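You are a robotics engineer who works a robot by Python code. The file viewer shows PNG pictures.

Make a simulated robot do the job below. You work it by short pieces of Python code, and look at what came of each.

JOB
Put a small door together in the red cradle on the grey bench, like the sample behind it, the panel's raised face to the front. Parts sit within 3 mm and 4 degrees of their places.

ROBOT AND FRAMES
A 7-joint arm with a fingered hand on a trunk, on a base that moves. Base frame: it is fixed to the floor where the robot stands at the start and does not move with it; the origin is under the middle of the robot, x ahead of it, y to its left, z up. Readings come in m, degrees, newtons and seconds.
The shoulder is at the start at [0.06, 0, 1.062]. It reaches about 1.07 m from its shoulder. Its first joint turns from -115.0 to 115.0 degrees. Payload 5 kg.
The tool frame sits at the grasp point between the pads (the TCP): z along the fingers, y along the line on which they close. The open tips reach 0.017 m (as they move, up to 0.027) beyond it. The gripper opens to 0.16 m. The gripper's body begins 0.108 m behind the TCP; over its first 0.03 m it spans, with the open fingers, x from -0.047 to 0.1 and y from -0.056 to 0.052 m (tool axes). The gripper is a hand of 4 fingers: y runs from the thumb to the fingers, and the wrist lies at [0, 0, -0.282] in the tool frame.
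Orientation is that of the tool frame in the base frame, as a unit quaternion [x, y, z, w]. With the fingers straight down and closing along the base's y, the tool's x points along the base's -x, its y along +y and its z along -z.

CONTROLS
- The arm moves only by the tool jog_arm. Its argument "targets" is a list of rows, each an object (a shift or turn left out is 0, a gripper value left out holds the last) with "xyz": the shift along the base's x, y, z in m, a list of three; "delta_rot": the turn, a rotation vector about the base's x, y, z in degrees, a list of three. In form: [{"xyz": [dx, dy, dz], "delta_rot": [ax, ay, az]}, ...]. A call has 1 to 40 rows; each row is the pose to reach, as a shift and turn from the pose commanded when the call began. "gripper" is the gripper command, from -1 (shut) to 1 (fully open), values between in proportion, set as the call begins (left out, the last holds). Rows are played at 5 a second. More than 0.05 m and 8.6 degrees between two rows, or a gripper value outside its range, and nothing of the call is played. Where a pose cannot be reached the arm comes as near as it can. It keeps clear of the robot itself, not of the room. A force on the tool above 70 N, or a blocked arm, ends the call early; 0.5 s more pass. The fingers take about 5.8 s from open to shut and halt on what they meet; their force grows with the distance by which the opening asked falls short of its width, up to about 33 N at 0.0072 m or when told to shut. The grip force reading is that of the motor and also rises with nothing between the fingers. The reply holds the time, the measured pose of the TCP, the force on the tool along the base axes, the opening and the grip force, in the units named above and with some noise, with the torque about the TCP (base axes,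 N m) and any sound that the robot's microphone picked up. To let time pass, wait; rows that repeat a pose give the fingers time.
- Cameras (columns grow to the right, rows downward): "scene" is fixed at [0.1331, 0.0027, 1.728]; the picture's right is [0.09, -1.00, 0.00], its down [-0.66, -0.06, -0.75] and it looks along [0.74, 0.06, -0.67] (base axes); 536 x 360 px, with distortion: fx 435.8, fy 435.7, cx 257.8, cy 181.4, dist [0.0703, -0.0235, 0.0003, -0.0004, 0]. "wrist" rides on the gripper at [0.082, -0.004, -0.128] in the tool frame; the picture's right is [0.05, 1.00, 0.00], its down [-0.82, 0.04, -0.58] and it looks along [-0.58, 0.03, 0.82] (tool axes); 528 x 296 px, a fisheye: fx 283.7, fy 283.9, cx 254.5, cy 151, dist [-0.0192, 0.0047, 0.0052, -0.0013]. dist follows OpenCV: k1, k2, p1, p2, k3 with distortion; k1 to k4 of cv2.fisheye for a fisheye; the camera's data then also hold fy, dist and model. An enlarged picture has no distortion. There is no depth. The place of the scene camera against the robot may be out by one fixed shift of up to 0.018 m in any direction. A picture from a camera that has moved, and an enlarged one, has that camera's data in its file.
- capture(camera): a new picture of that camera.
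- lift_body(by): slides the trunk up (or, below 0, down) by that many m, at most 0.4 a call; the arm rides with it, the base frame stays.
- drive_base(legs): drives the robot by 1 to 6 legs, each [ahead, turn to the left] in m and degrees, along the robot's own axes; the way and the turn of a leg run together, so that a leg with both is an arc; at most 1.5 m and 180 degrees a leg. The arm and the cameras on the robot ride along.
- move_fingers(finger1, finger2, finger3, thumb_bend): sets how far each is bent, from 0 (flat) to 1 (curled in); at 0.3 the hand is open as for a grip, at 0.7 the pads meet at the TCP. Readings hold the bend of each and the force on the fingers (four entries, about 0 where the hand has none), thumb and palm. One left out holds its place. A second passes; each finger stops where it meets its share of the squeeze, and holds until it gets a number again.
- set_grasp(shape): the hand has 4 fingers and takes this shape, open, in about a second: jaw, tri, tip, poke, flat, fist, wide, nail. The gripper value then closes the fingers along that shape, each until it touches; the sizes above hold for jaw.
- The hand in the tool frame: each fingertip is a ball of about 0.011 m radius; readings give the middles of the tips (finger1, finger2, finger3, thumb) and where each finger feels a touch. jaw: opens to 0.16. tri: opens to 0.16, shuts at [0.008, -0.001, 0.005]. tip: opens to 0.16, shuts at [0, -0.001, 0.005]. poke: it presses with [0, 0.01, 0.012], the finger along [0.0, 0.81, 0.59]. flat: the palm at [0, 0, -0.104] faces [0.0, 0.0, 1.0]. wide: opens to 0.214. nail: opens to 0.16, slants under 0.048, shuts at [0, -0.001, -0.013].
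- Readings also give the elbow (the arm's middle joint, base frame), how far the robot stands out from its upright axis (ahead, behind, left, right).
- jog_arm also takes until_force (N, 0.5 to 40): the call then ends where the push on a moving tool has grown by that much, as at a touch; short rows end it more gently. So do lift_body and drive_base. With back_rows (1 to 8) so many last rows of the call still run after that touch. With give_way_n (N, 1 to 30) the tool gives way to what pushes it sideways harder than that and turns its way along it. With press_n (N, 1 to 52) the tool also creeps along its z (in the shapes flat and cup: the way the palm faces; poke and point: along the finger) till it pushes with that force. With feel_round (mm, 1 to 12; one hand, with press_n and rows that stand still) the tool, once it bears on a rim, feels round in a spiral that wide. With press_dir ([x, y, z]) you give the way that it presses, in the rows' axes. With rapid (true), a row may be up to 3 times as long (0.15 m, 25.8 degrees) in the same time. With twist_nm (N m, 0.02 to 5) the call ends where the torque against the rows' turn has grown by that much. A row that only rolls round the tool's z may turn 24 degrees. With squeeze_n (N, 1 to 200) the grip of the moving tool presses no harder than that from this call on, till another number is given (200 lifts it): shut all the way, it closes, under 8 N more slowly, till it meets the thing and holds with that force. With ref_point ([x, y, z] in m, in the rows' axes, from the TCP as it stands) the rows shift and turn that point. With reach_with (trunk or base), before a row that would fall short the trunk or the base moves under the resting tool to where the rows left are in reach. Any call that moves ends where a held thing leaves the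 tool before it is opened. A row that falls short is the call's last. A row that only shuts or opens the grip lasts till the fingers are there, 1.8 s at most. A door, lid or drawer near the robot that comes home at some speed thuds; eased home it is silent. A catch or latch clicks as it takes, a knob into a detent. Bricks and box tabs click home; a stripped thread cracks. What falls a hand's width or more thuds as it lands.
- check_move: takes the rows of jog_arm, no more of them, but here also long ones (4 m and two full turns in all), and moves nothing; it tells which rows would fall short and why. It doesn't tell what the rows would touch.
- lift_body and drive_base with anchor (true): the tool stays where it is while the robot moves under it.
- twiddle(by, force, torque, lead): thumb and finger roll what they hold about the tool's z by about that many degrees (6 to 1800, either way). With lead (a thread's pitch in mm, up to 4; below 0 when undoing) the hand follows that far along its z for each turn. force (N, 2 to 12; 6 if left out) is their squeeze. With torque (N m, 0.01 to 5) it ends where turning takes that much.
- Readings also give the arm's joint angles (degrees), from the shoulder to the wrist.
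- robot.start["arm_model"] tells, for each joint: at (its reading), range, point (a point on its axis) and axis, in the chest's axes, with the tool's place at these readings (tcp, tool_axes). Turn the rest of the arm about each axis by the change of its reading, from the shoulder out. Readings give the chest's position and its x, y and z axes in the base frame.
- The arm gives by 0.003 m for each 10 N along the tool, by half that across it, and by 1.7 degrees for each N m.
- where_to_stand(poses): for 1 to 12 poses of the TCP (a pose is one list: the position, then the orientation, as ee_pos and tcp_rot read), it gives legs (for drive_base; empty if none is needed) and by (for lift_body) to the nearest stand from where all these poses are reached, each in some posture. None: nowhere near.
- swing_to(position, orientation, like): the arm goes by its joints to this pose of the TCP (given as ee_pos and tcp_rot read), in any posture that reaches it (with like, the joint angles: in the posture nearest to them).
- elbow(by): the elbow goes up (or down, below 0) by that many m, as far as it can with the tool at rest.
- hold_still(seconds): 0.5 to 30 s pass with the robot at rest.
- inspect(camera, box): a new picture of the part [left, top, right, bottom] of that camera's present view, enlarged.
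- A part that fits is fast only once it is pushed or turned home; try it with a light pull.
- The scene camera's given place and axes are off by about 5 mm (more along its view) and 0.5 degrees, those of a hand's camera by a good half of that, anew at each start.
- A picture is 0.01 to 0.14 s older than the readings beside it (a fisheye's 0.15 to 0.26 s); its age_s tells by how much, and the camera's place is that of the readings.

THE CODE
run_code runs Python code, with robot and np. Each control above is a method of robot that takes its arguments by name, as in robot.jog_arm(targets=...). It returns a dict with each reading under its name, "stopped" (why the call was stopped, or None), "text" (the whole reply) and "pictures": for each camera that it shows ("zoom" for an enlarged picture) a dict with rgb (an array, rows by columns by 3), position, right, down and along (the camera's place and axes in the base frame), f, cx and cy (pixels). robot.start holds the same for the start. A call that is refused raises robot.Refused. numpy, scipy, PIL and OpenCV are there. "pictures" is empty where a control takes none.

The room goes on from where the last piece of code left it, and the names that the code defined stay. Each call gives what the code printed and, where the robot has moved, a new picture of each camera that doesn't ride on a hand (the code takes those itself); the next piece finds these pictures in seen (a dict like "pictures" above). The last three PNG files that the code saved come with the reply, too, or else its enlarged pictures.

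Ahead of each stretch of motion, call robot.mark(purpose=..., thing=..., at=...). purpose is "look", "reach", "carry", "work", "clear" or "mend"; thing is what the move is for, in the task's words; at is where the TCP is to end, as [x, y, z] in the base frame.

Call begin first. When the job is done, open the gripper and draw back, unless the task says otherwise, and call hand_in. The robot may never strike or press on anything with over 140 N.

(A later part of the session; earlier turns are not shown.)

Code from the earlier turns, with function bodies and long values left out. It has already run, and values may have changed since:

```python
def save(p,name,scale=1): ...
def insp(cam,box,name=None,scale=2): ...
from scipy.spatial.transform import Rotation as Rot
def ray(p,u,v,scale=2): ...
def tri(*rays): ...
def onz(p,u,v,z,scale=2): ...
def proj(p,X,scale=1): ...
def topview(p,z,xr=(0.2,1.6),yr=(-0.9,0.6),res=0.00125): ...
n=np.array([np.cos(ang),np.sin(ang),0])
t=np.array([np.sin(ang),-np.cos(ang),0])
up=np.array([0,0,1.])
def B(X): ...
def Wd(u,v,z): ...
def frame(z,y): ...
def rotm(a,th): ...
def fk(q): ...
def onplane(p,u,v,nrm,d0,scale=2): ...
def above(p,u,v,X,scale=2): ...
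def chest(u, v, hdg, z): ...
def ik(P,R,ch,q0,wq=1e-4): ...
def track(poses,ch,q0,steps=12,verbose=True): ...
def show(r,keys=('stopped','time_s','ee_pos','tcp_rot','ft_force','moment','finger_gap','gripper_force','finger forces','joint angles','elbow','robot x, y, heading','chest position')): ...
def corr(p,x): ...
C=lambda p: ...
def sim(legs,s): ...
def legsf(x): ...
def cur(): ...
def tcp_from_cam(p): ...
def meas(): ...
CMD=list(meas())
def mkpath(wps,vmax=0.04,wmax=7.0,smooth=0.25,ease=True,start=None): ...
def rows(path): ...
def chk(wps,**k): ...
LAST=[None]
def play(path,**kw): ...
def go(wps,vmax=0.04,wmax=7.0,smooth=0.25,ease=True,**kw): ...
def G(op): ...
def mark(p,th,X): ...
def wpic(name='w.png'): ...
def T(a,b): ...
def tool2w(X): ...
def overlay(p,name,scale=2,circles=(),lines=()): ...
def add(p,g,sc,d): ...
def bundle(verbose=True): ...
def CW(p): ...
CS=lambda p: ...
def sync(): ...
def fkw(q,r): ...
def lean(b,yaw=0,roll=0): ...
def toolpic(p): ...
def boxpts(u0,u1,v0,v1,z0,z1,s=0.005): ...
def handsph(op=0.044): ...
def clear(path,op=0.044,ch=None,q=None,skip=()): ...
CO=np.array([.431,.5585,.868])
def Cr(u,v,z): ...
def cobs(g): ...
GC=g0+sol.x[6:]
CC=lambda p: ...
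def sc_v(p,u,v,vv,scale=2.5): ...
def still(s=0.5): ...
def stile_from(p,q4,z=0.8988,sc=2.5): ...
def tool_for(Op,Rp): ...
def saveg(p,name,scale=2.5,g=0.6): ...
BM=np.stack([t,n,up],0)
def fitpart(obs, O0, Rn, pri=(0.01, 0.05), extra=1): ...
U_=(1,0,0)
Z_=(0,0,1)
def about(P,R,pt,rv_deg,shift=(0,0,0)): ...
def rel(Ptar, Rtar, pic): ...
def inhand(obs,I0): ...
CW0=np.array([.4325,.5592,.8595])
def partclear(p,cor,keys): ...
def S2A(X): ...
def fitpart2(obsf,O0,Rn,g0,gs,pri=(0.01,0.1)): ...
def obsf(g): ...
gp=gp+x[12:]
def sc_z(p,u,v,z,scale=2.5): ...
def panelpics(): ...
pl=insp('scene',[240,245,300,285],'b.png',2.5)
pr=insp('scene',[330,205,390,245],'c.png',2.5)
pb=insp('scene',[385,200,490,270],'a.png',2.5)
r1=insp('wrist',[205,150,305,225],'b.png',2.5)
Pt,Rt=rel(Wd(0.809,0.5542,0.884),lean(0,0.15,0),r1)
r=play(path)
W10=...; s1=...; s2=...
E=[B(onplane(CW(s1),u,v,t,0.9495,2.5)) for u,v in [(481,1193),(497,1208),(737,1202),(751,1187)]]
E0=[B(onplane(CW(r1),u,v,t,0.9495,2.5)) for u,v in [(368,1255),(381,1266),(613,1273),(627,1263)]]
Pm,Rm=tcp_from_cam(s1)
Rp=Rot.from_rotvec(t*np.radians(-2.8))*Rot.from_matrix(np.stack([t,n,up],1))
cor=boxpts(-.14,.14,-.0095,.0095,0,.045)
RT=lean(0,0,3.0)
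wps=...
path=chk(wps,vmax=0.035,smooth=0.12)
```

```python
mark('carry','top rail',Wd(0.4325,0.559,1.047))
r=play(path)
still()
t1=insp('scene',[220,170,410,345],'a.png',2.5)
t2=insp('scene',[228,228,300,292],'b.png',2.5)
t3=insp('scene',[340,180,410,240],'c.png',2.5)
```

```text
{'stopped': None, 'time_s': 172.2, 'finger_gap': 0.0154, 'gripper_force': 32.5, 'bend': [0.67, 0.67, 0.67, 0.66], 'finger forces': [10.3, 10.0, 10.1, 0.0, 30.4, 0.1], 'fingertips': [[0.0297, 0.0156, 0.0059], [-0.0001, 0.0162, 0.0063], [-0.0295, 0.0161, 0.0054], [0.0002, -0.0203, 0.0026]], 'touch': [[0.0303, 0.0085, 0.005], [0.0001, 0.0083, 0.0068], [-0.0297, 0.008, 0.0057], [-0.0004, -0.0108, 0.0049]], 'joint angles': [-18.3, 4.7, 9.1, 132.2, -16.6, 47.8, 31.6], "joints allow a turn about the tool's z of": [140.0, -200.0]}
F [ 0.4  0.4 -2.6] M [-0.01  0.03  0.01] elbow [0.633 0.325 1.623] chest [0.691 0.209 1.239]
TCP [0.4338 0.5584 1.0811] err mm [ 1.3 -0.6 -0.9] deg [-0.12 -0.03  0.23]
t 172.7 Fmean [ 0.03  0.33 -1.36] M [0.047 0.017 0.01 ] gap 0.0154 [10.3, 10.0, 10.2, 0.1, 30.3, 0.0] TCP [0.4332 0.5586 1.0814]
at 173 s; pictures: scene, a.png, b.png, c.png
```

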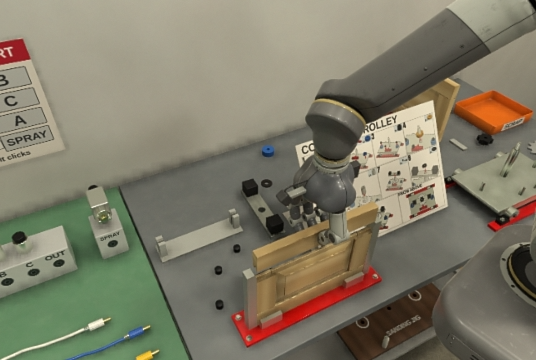

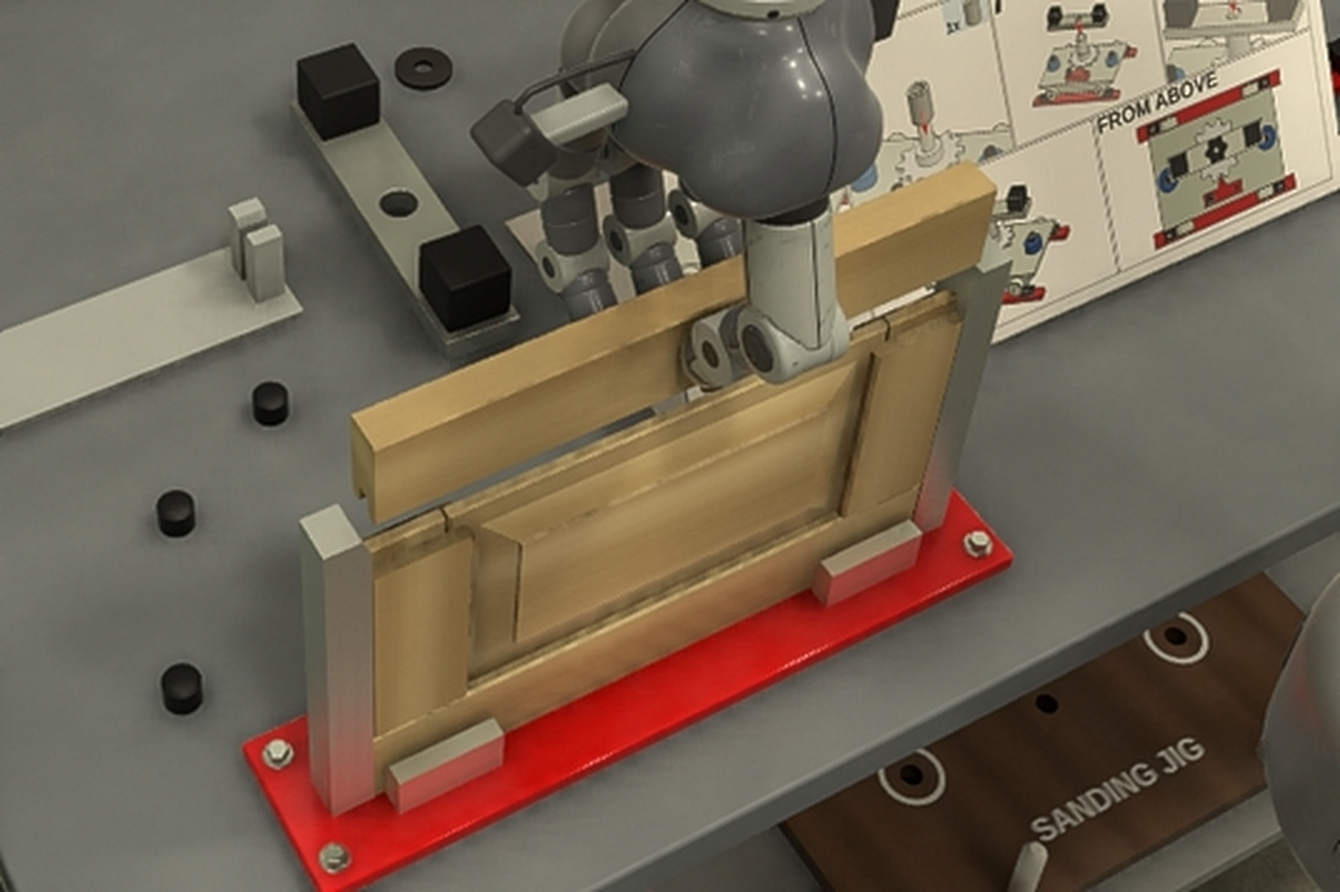

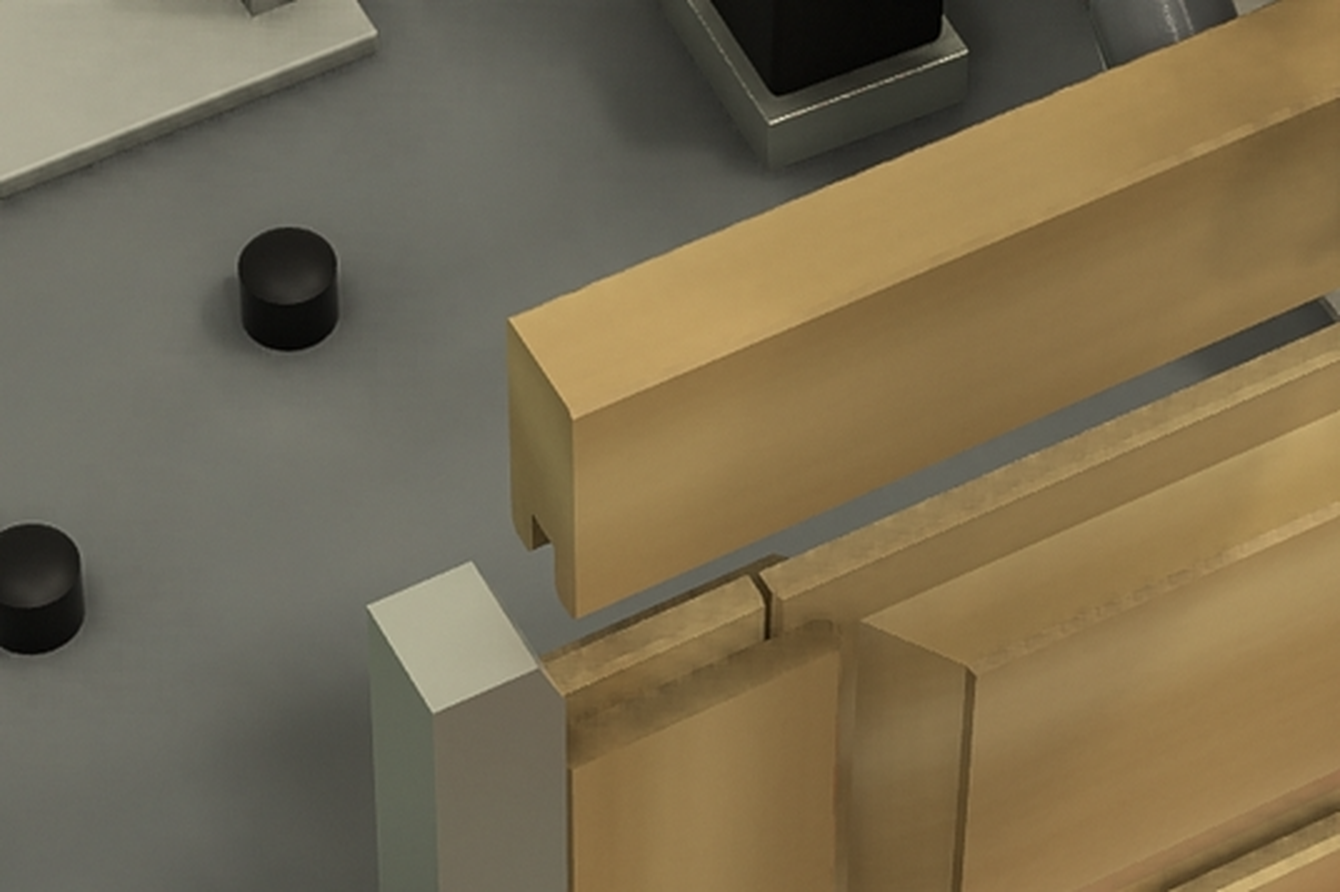

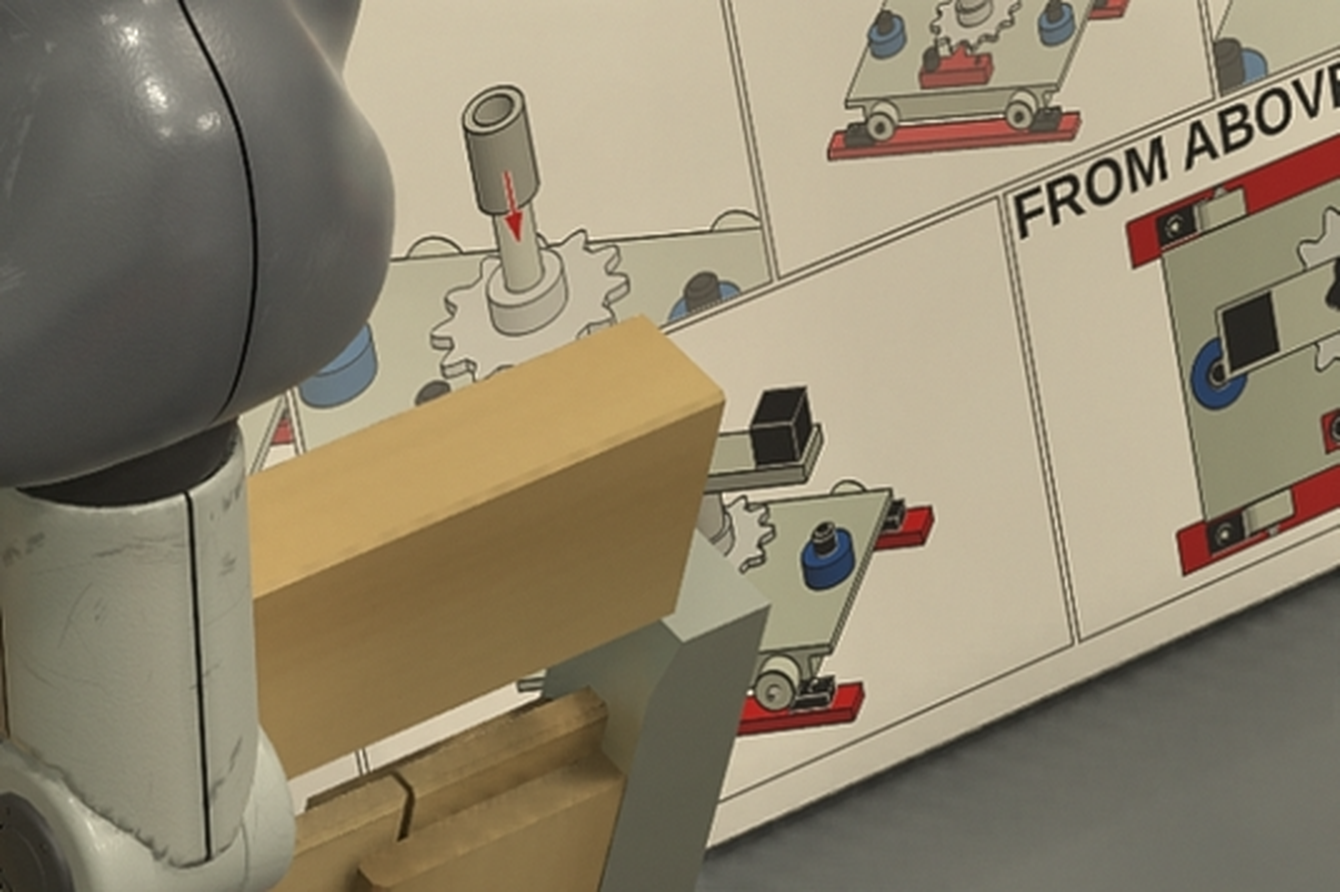

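```python
t4=insp('wrist',[195,190,295,296],'a.png',2.5)
t5=insp('wrist',[30,0,500,10],'b.png',2.5)
W11=wpic('c.png')
print(BM); print(GC)
for nm,p_,pts in [('L',t2,[(509,321),(575,420),(578,618),(568,770),(538,668),(472,562)]),('R',t3,[(643,315),(725,400),(675,612),(626,778),(682,642),(770,604)])]:
    for (u,v),vv in zip(pts,[.009,-.01,-.01,-.01,-.0105,.0105 if nm=='L' else -.0105]): print(nm,sc_v(p_,u,v,vv))
```

```text
[[ 0.5402 -0.8415  0.    ]
 [ 0.8415  0.5402  0.    ]
 [ 0.      0.      1.    ]]
[0.1407 0.1805 0.1347 0.085  0.0219 0.0237]
L [-0.1387  0.009   0.2297]
L [-0.1389 -0.01    0.2302]
L [-0.1386 -0.01    0.1878]
L [-0.1403 -0.01    0.1544]
L [-0.145  -0.0105  0.1813]
L [-0.1443  0.0105  0.1797]
R [0.1419 0.009  0.2304]
R [ 0.1406 -0.01    0.2311]
R [ 0.1413 -0.01    0.1884]
R [ 0.1399 -0.01    0.154 ]
R [ 0.1437 -0.0105  0.1814]
R [ 0.1597 -0.0105  0.1814]
at 173 s; pictures: a.png, b.png, c.png
```

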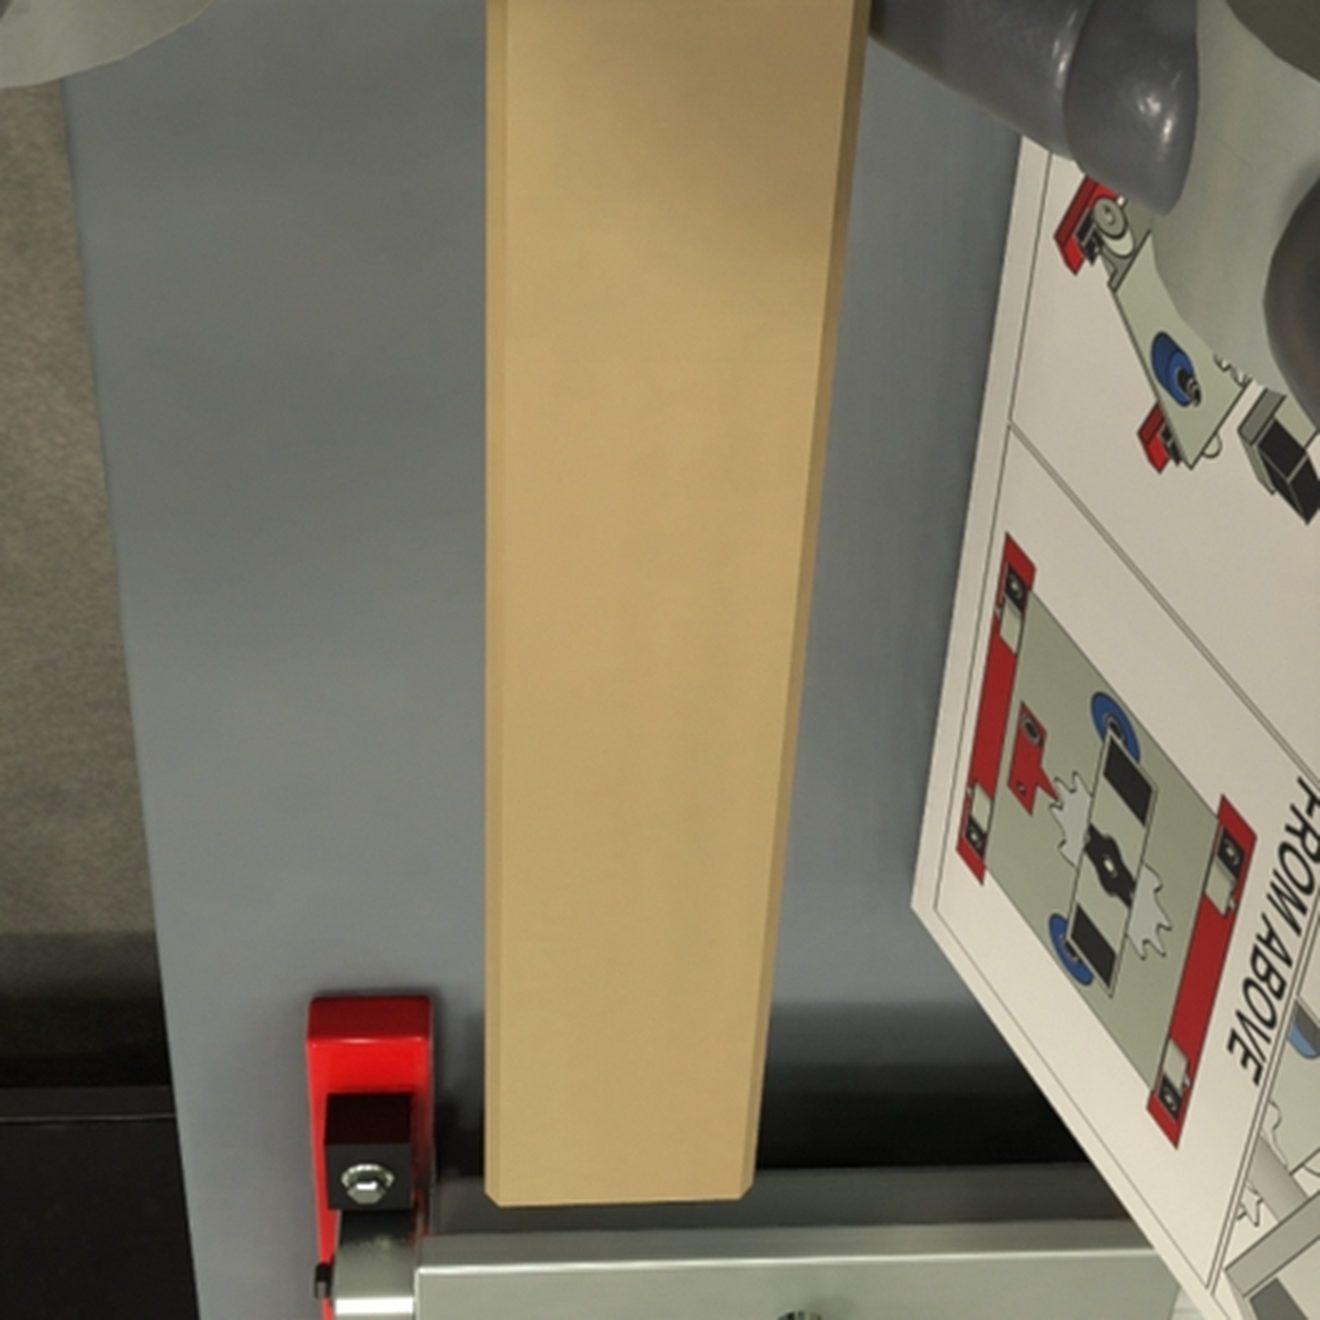

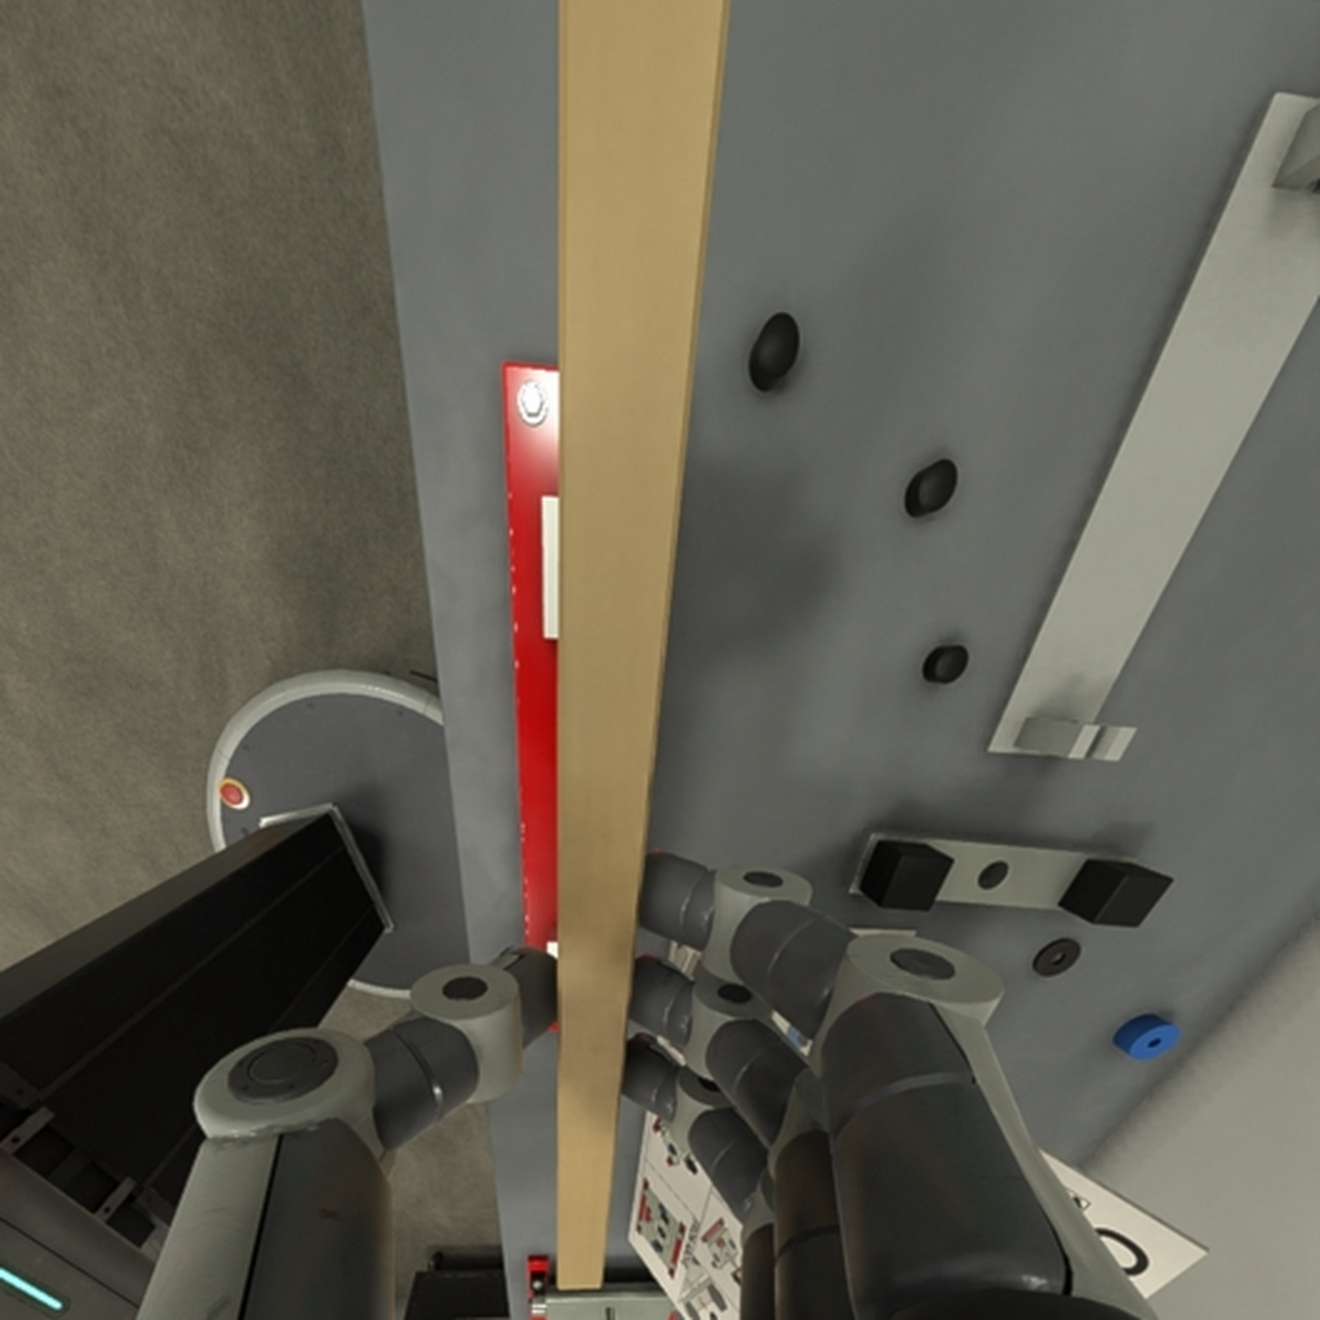

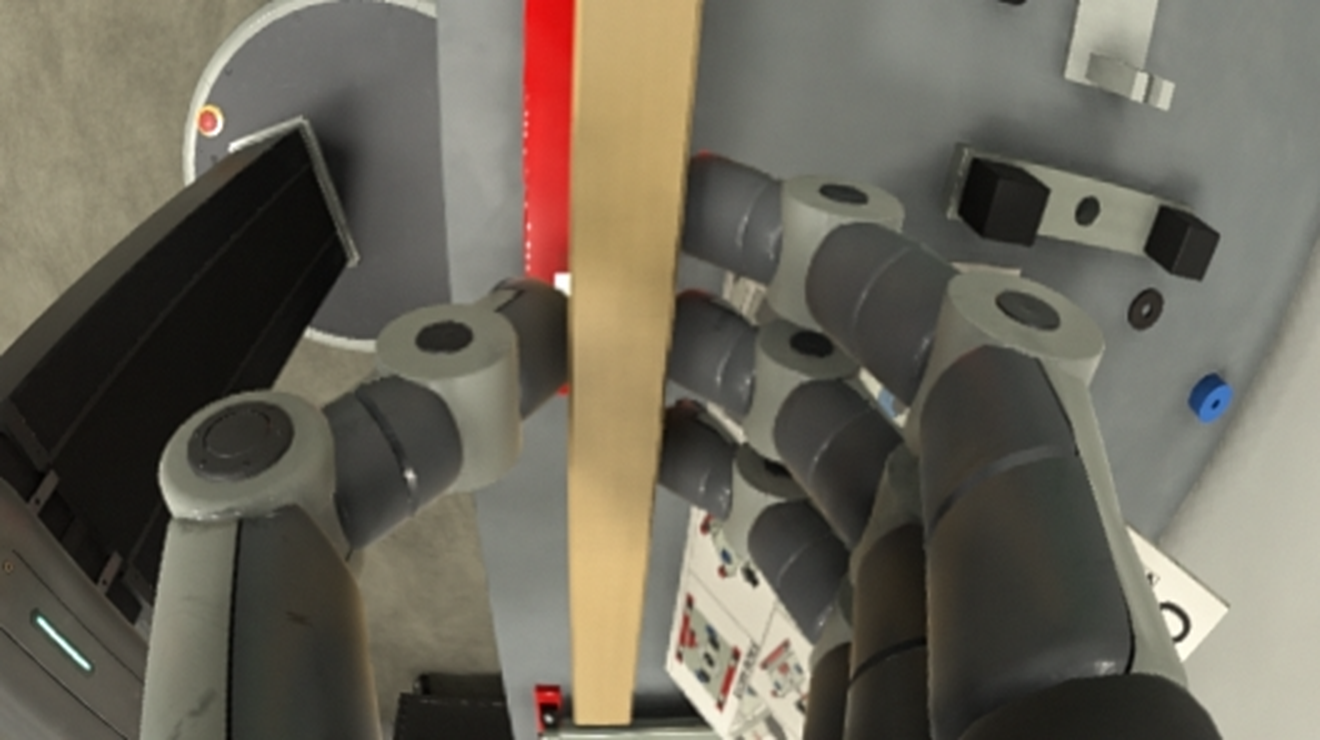

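```python
t6=insp('wrist',[120,0,380,10],'a.png',2.5)
t7=insp('wrist',[205,70,295,160],'b.png',2.5)
print([o[1:] for o in obsf(gp)] if False else '')
```

```text
at 173 s; pictures: a.png, b.png
```

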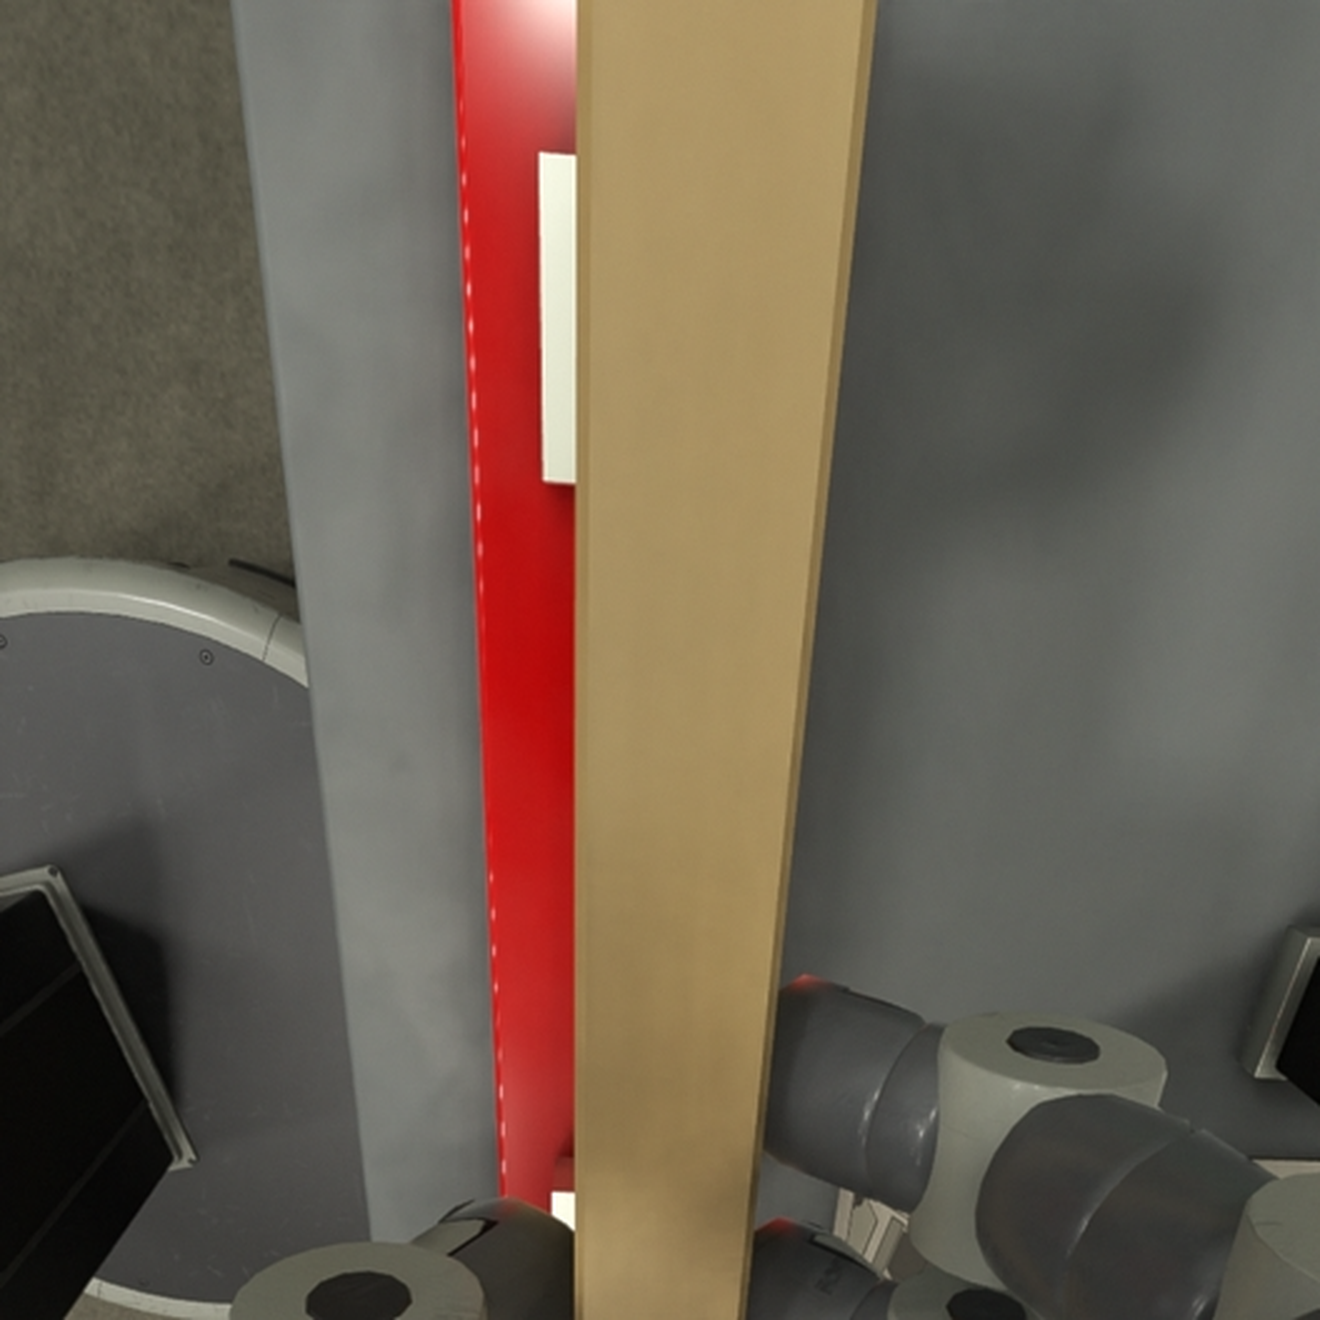

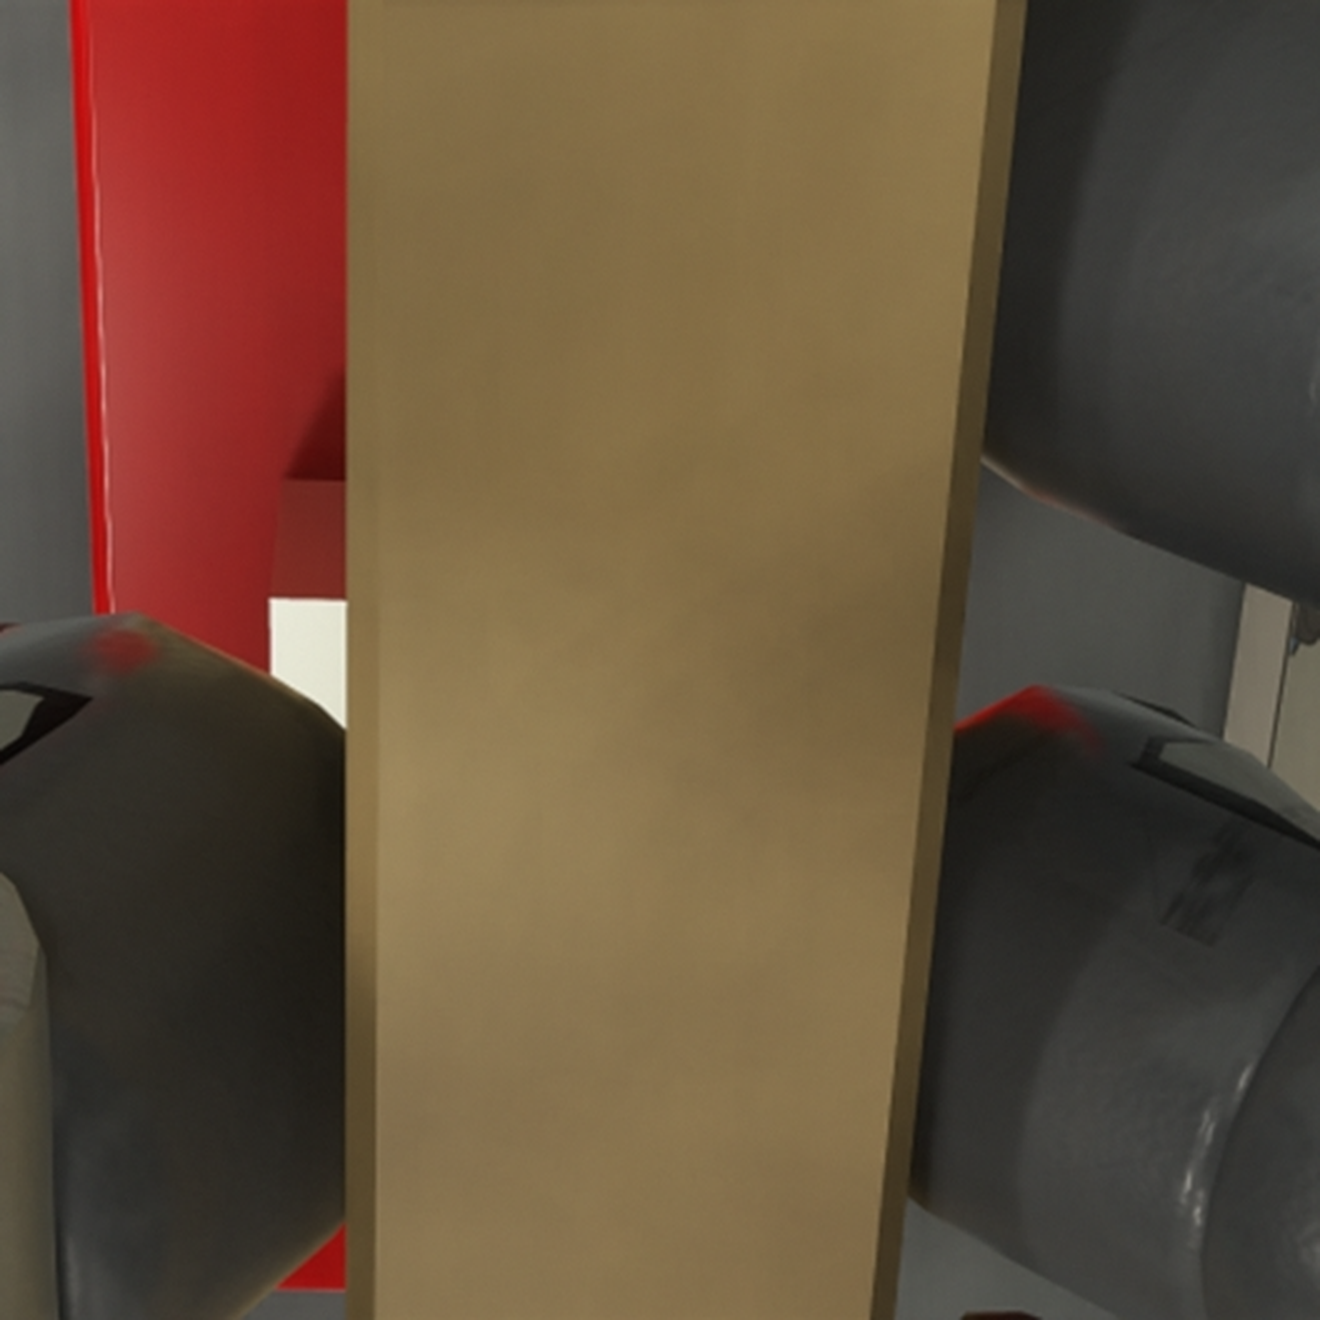

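```python
def obsT(g):
    w,h,c=g
    return [(t2,509,321,2.5,'p',(-.14,w,h-.001),None),(t2,575,420,2.5,'p',(-.14,-w,h-.001),None),(t2,578,618,2.5,'p',(-.14,-w,c),None),(t2,513,520,2.5,'p',(-.14,w,c),Z_),
    (t3,643,315,2.5,'p',(.14,w-.001,h),None),(t3,725,400,2.5,'p',(.14,-w,h-.001),None),(t3,675,612,2.5,'p',(.14,-w,c),None),
    (t4,485,1192,2.5,'p',(.14,-w,h-.001),None),(t4,500,1206,2.5,'p',(.14,-w+.001,h),None),(t4,740,1198,2.5,'p',(.14,w-.001,h),None),(t4,754,1183,2.5,'p',(.14,w,h-.001),None),
    (t6,577,0,2.5,'p',(0,-w,h-.001),U_),(t6,877,0,2.5,'p',(0,w,h-.001),U_),(t7,347,0,2.5,'p',(0,-w,h-.001),U_),(t7,1026,0,2.5,'p',(0,w,h-.001),U_),(t7,346,1319,2.5,'p',(0,-w,h-.001),U_),(t7,897,1319,2.5,'p',(0,w,h-.001),U_),
    (t5,559,0,2.5,'p',(0,-w,h-.001),U_),(t5,730,0,2.5,'p',(0,w,h-.001),U_),
    (t6,539,152,2.5,'c',(-.1347,-.0219,.0237),None),(t6,543,482,2.5,'c',(-.085,-.0219,.0237),None),(t6,551,1191,2.5,'c',(.085,-.0219,.0237),None),(t7,270,597,2.5,'c',(.085,-.0219,.0237),None),(t7,282,478,2.5,'c',(.085,-.0219,0),None),
    (t6,451,0,2.5,'c',(0,-.04,-.001),U_),(t7,95,610,2.5,'c',(0,-.04,-.001),U_)]
OT=np.array([0,-.0005,.186])
x=fitpart2(obsT,OT,np.eye(3),np.array([.0095,.045,.001]),np.array([.0002,.0005,.0007]))
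# frame's own top, seen by the scene camera, at known heights
for p_,u,v,z_ in [(pl,382,853,.154),(pl,810,660,.154),(pr,931,621,.154),(pr,580,775,.154),(pl,160,759,.1805),(pl,328,688,.1805),(pl,220,517,.1805),(pr,1022,405,.1805),(pr,888,268,.1805),(pr,1152,349,.1805)]: print(sc_z(p_,u,v,z_))
```

```text
part off mm [ 1.25 -0.12  0.94] +- [0.39 0.56 0.76] deg [-0.17 -0.26 -0.03] +- [0.46 0.12 0.06]
cam mm [-0.5  0.1 -2.7] deg [ 0.21 -0.12 -0.13] dims [0.0095 0.0449 0.0012] res [1.2 0.4 1.  0.2 2.2 2.1 0.6 0.8 0.6 0.2 0.3 0.3 0.1 0.  0.1 0.  0.6 0.  0.3 1.  3.2 3.3 0.6 1.3 0.9 2.3]
[-0.1398 -0.0105  0.154 ]
[-0.0969 -0.0101  0.154 ]
[ 0.1387 -0.011   0.154 ]
[ 0.0967 -0.0109  0.154 ]
[-0.1605 -0.01    0.1805]
[-0.1446 -0.0102  0.1805]
[-0.1446  0.0101  0.1805]
[ 0.1447 -0.01    0.1805]
[0.1449 0.0103 0.1805]
[ 0.1604 -0.0101  0.1805]
at 173 s; pictures: none, as the robot has not moved
```

```python
P1,R1=about(CMD[0],CMD[1],CMD[0]-up*0.033,(0.1,0.2,0),(-0.0013,-0.0004,0))
mark('carry','top rail',P1-up*0.033)
path=[(P1-up*d,R1) for d in [.003,.007,.011,.015,.019,.022,.024,.026,.028,.030,.032,.034,.036,.038]]
r=play(path,until_force=10)
still()
t1=insp('scene',[220,170,410,345],'a.png',2.5)
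t2=insp('scene',[228,228,300,292],'b.png',2.5)
t3=insp('scene',[340,185,410,245],'c.png',2.5)
```

```text
{'stopped': "stopped in row 14: the force on the tool changed by as much as was asked; the commanded pose now lies on the row's line, as far along as the tool got", 'time_s': 176.2, 'finger_gap': 0.0156, 'gripper_force': 32.8, 'bend': [0.67, 0.68, 0.68, 0.65], 'finger forces': [10.2, 11.2, 11.0, 0.0, 32.4, 0.0], 'fingertips': [[0.0297, 0.0156, 0.0059], [-0.0001, 0.0162, 0.0063], [-0.0295, 0.0161, 0.0054], [0.0002, -0.0203, 0.0026]], 'touch': [[0.0301, 0.0081, 0.0057], [0.0001, 0.0083, 0.0062], [-0.0294, 0.0076, 0.0051], [0.0006, -0.011, 0.0038]], 'joint angles': [-18.6, 8.5, 9.0, 133.9, -15.9, 40.8, 35.0], "joints allow a turn about the tool's z of": [140.0, -240.0], 'stopped in row 14': "the force on the tool changed by as much as was asked; the commanded pose now lies on the row's line, as far along as the tool got"}
F [ 0.7 -1.   0.5] M [-0.01 -0.    0.03] elbow [0.62  0.344 1.618] chest [0.691 0.209 1.239]
TCP [0.432  0.5594 1.0474] err mm [0.7 0.8 3.4] deg [0.13 0.27 0.14]
t 176.7 Fmean [0.4  0.18 0.3 ] M [-0.026  0.052 -0.03 ] gap 0.0155 [10.9, 11.0, 10.8, 0.0, 32.7, 0.0] TCP [0.432  0.5593 1.0474]
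at 177 s; pictures: scene, a.png, b.png, c.png
```

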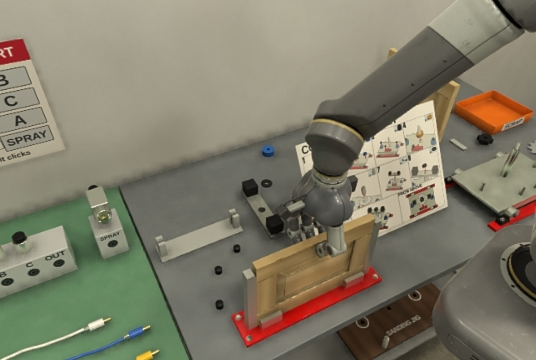

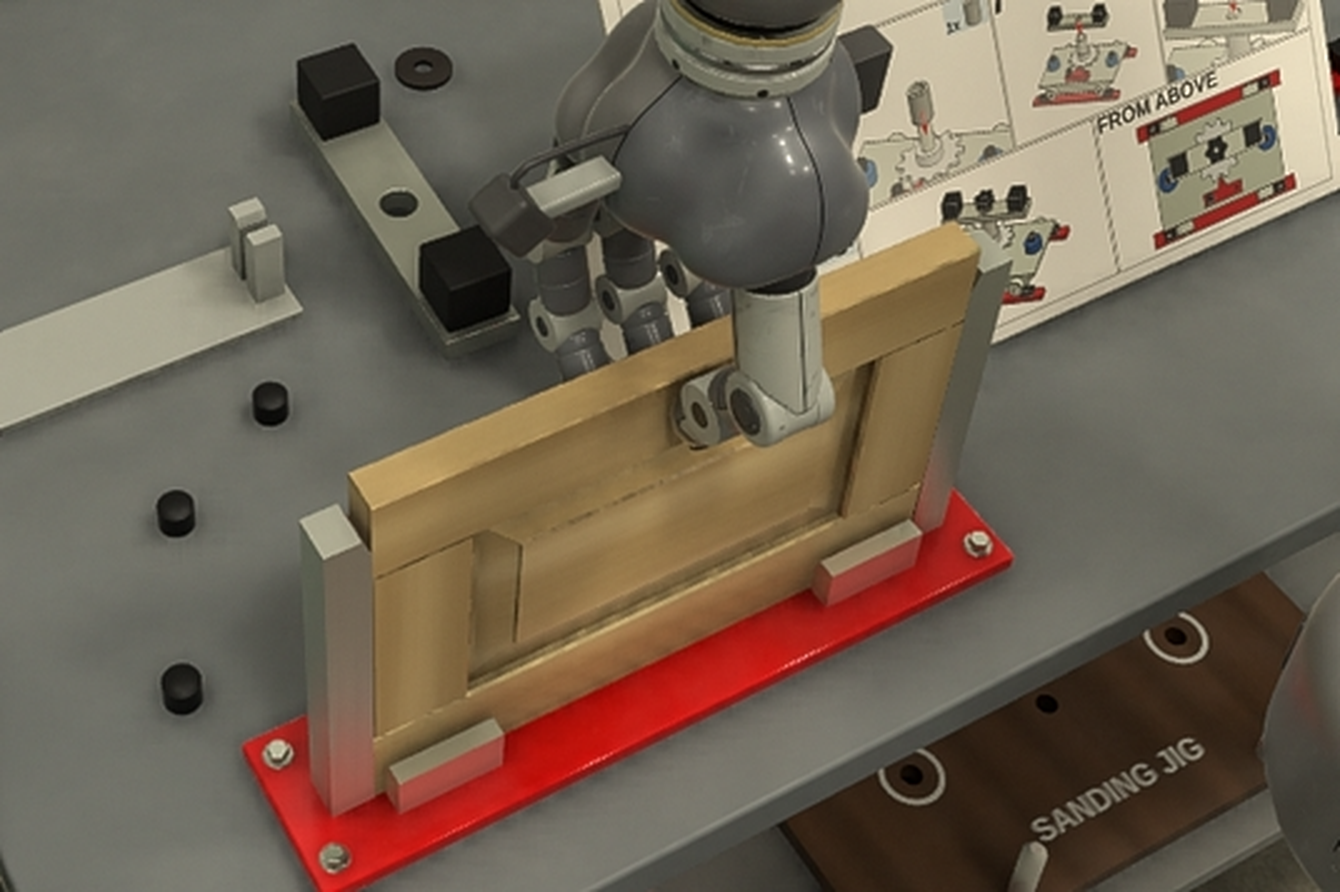

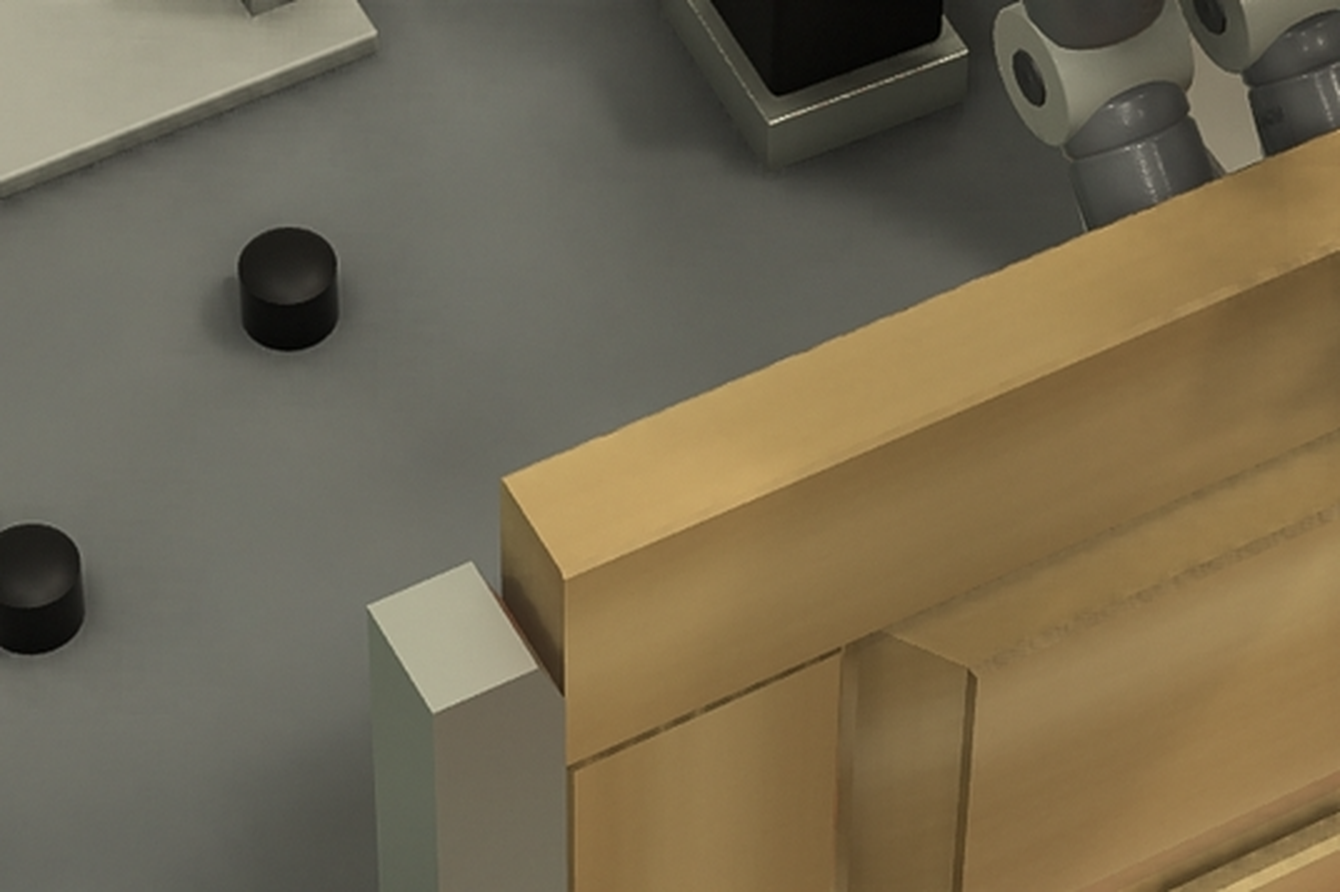

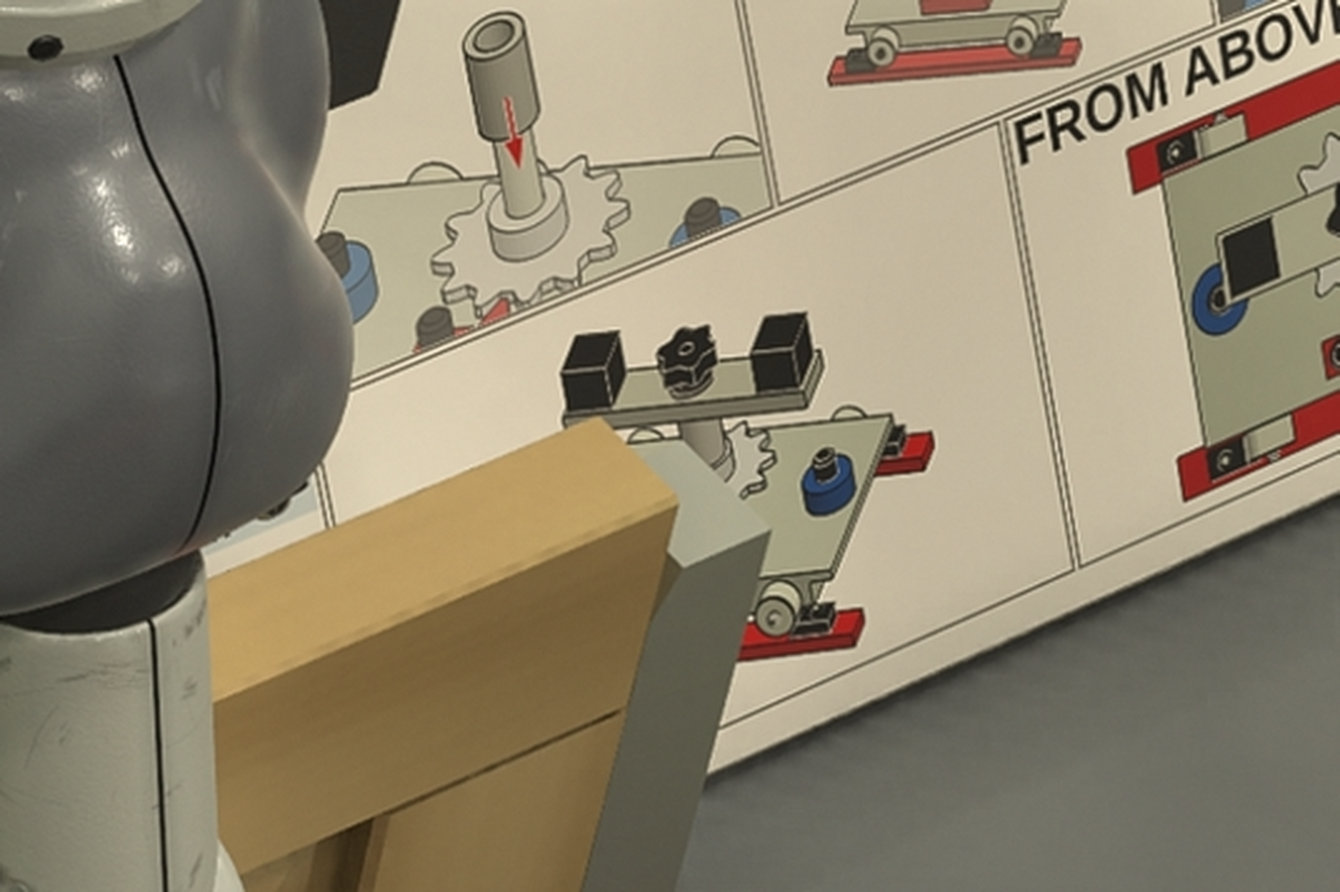

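```python
for p_,u,v,vv in [(t2,502,481,.009),(t2,567,579,-.01),(t2,568,765,-.01),(t2,575,771,-.01),(t3,601,417,.008),(t3,679,501,-.01),(t3,626,706,-.01)]: print(sc_v(p_,u,v,vv))
u1=insp('scene',[240,295,300,335],'a.png',2.5)
u2=insp('scene',[325,255,385,295],'b.png',2.5)
u3=insp('wrist',[120,0,380,10],'c.png',2.5)
print(LAST[0]['text'])
```

```text
[-0.1402  0.009   0.1967]
[-0.1402 -0.01    0.1973]
[-0.1403 -0.01    0.1555]
[-0.1392 -0.01    0.1534]
[0.1407 0.008  0.1967]
[ 0.1402 -0.01    0.1964]
[ 0.14   -0.01    0.1535]
time_s: 176.7
ee_pos: [0.7042, -0.0612, 1.0476]
tcp_rot: [0.478, 0.878, 0.028, 0.009]
ft_force: [0.3, -0.2, 0.0]
mean force: [0.37, -0.24, 0.3]
moment: [0.03, 0.05, -0.03]
finger_gap: 0.0155
gripper_force: 33.2
shape: jaw
bend: [0.68, 0.68, 0.68, 0.65]
finger forces: [10.9, 11.0, 10.8, 0.0, 32.7, 0.0]
fingertips: [[0.0297, 0.0156, 0.0059], [-0.0001, 0.0162, 0.0063], [-0.0295, 0.0161, 0.0054], [0.0002, -0.0203, 0.0026]]
touch: [[0.0302, 0.0078, 0.0056], [0.0002, 0.008, 0.0061], [-0.0297, 0.008, 0.0044], [0.0, -0.0119, 0.0036]]
joint angles: [-18.6, 8.5, 9.0, 133.9, -15.9, 40.8, 35.0]
elbow: [0.6247, -0.3356, 1.6177]
trunk travel left (down, up): [-0.849, 0.141]
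robot x, y, heading: [0.5502, -0.465, 46.7]
stands out: [0.476, 0.302, 0.345, 0.345]
chest position: [0.5496, -0.4688, 1.2394]
chest axes: [[0.6856, 0.7279, 0.0], [-0.7279, 0.6856, -0.0001], [0.0, 0.0001, 1.0]]
at 177 s; pictures: a.png, b.png, c.png
```

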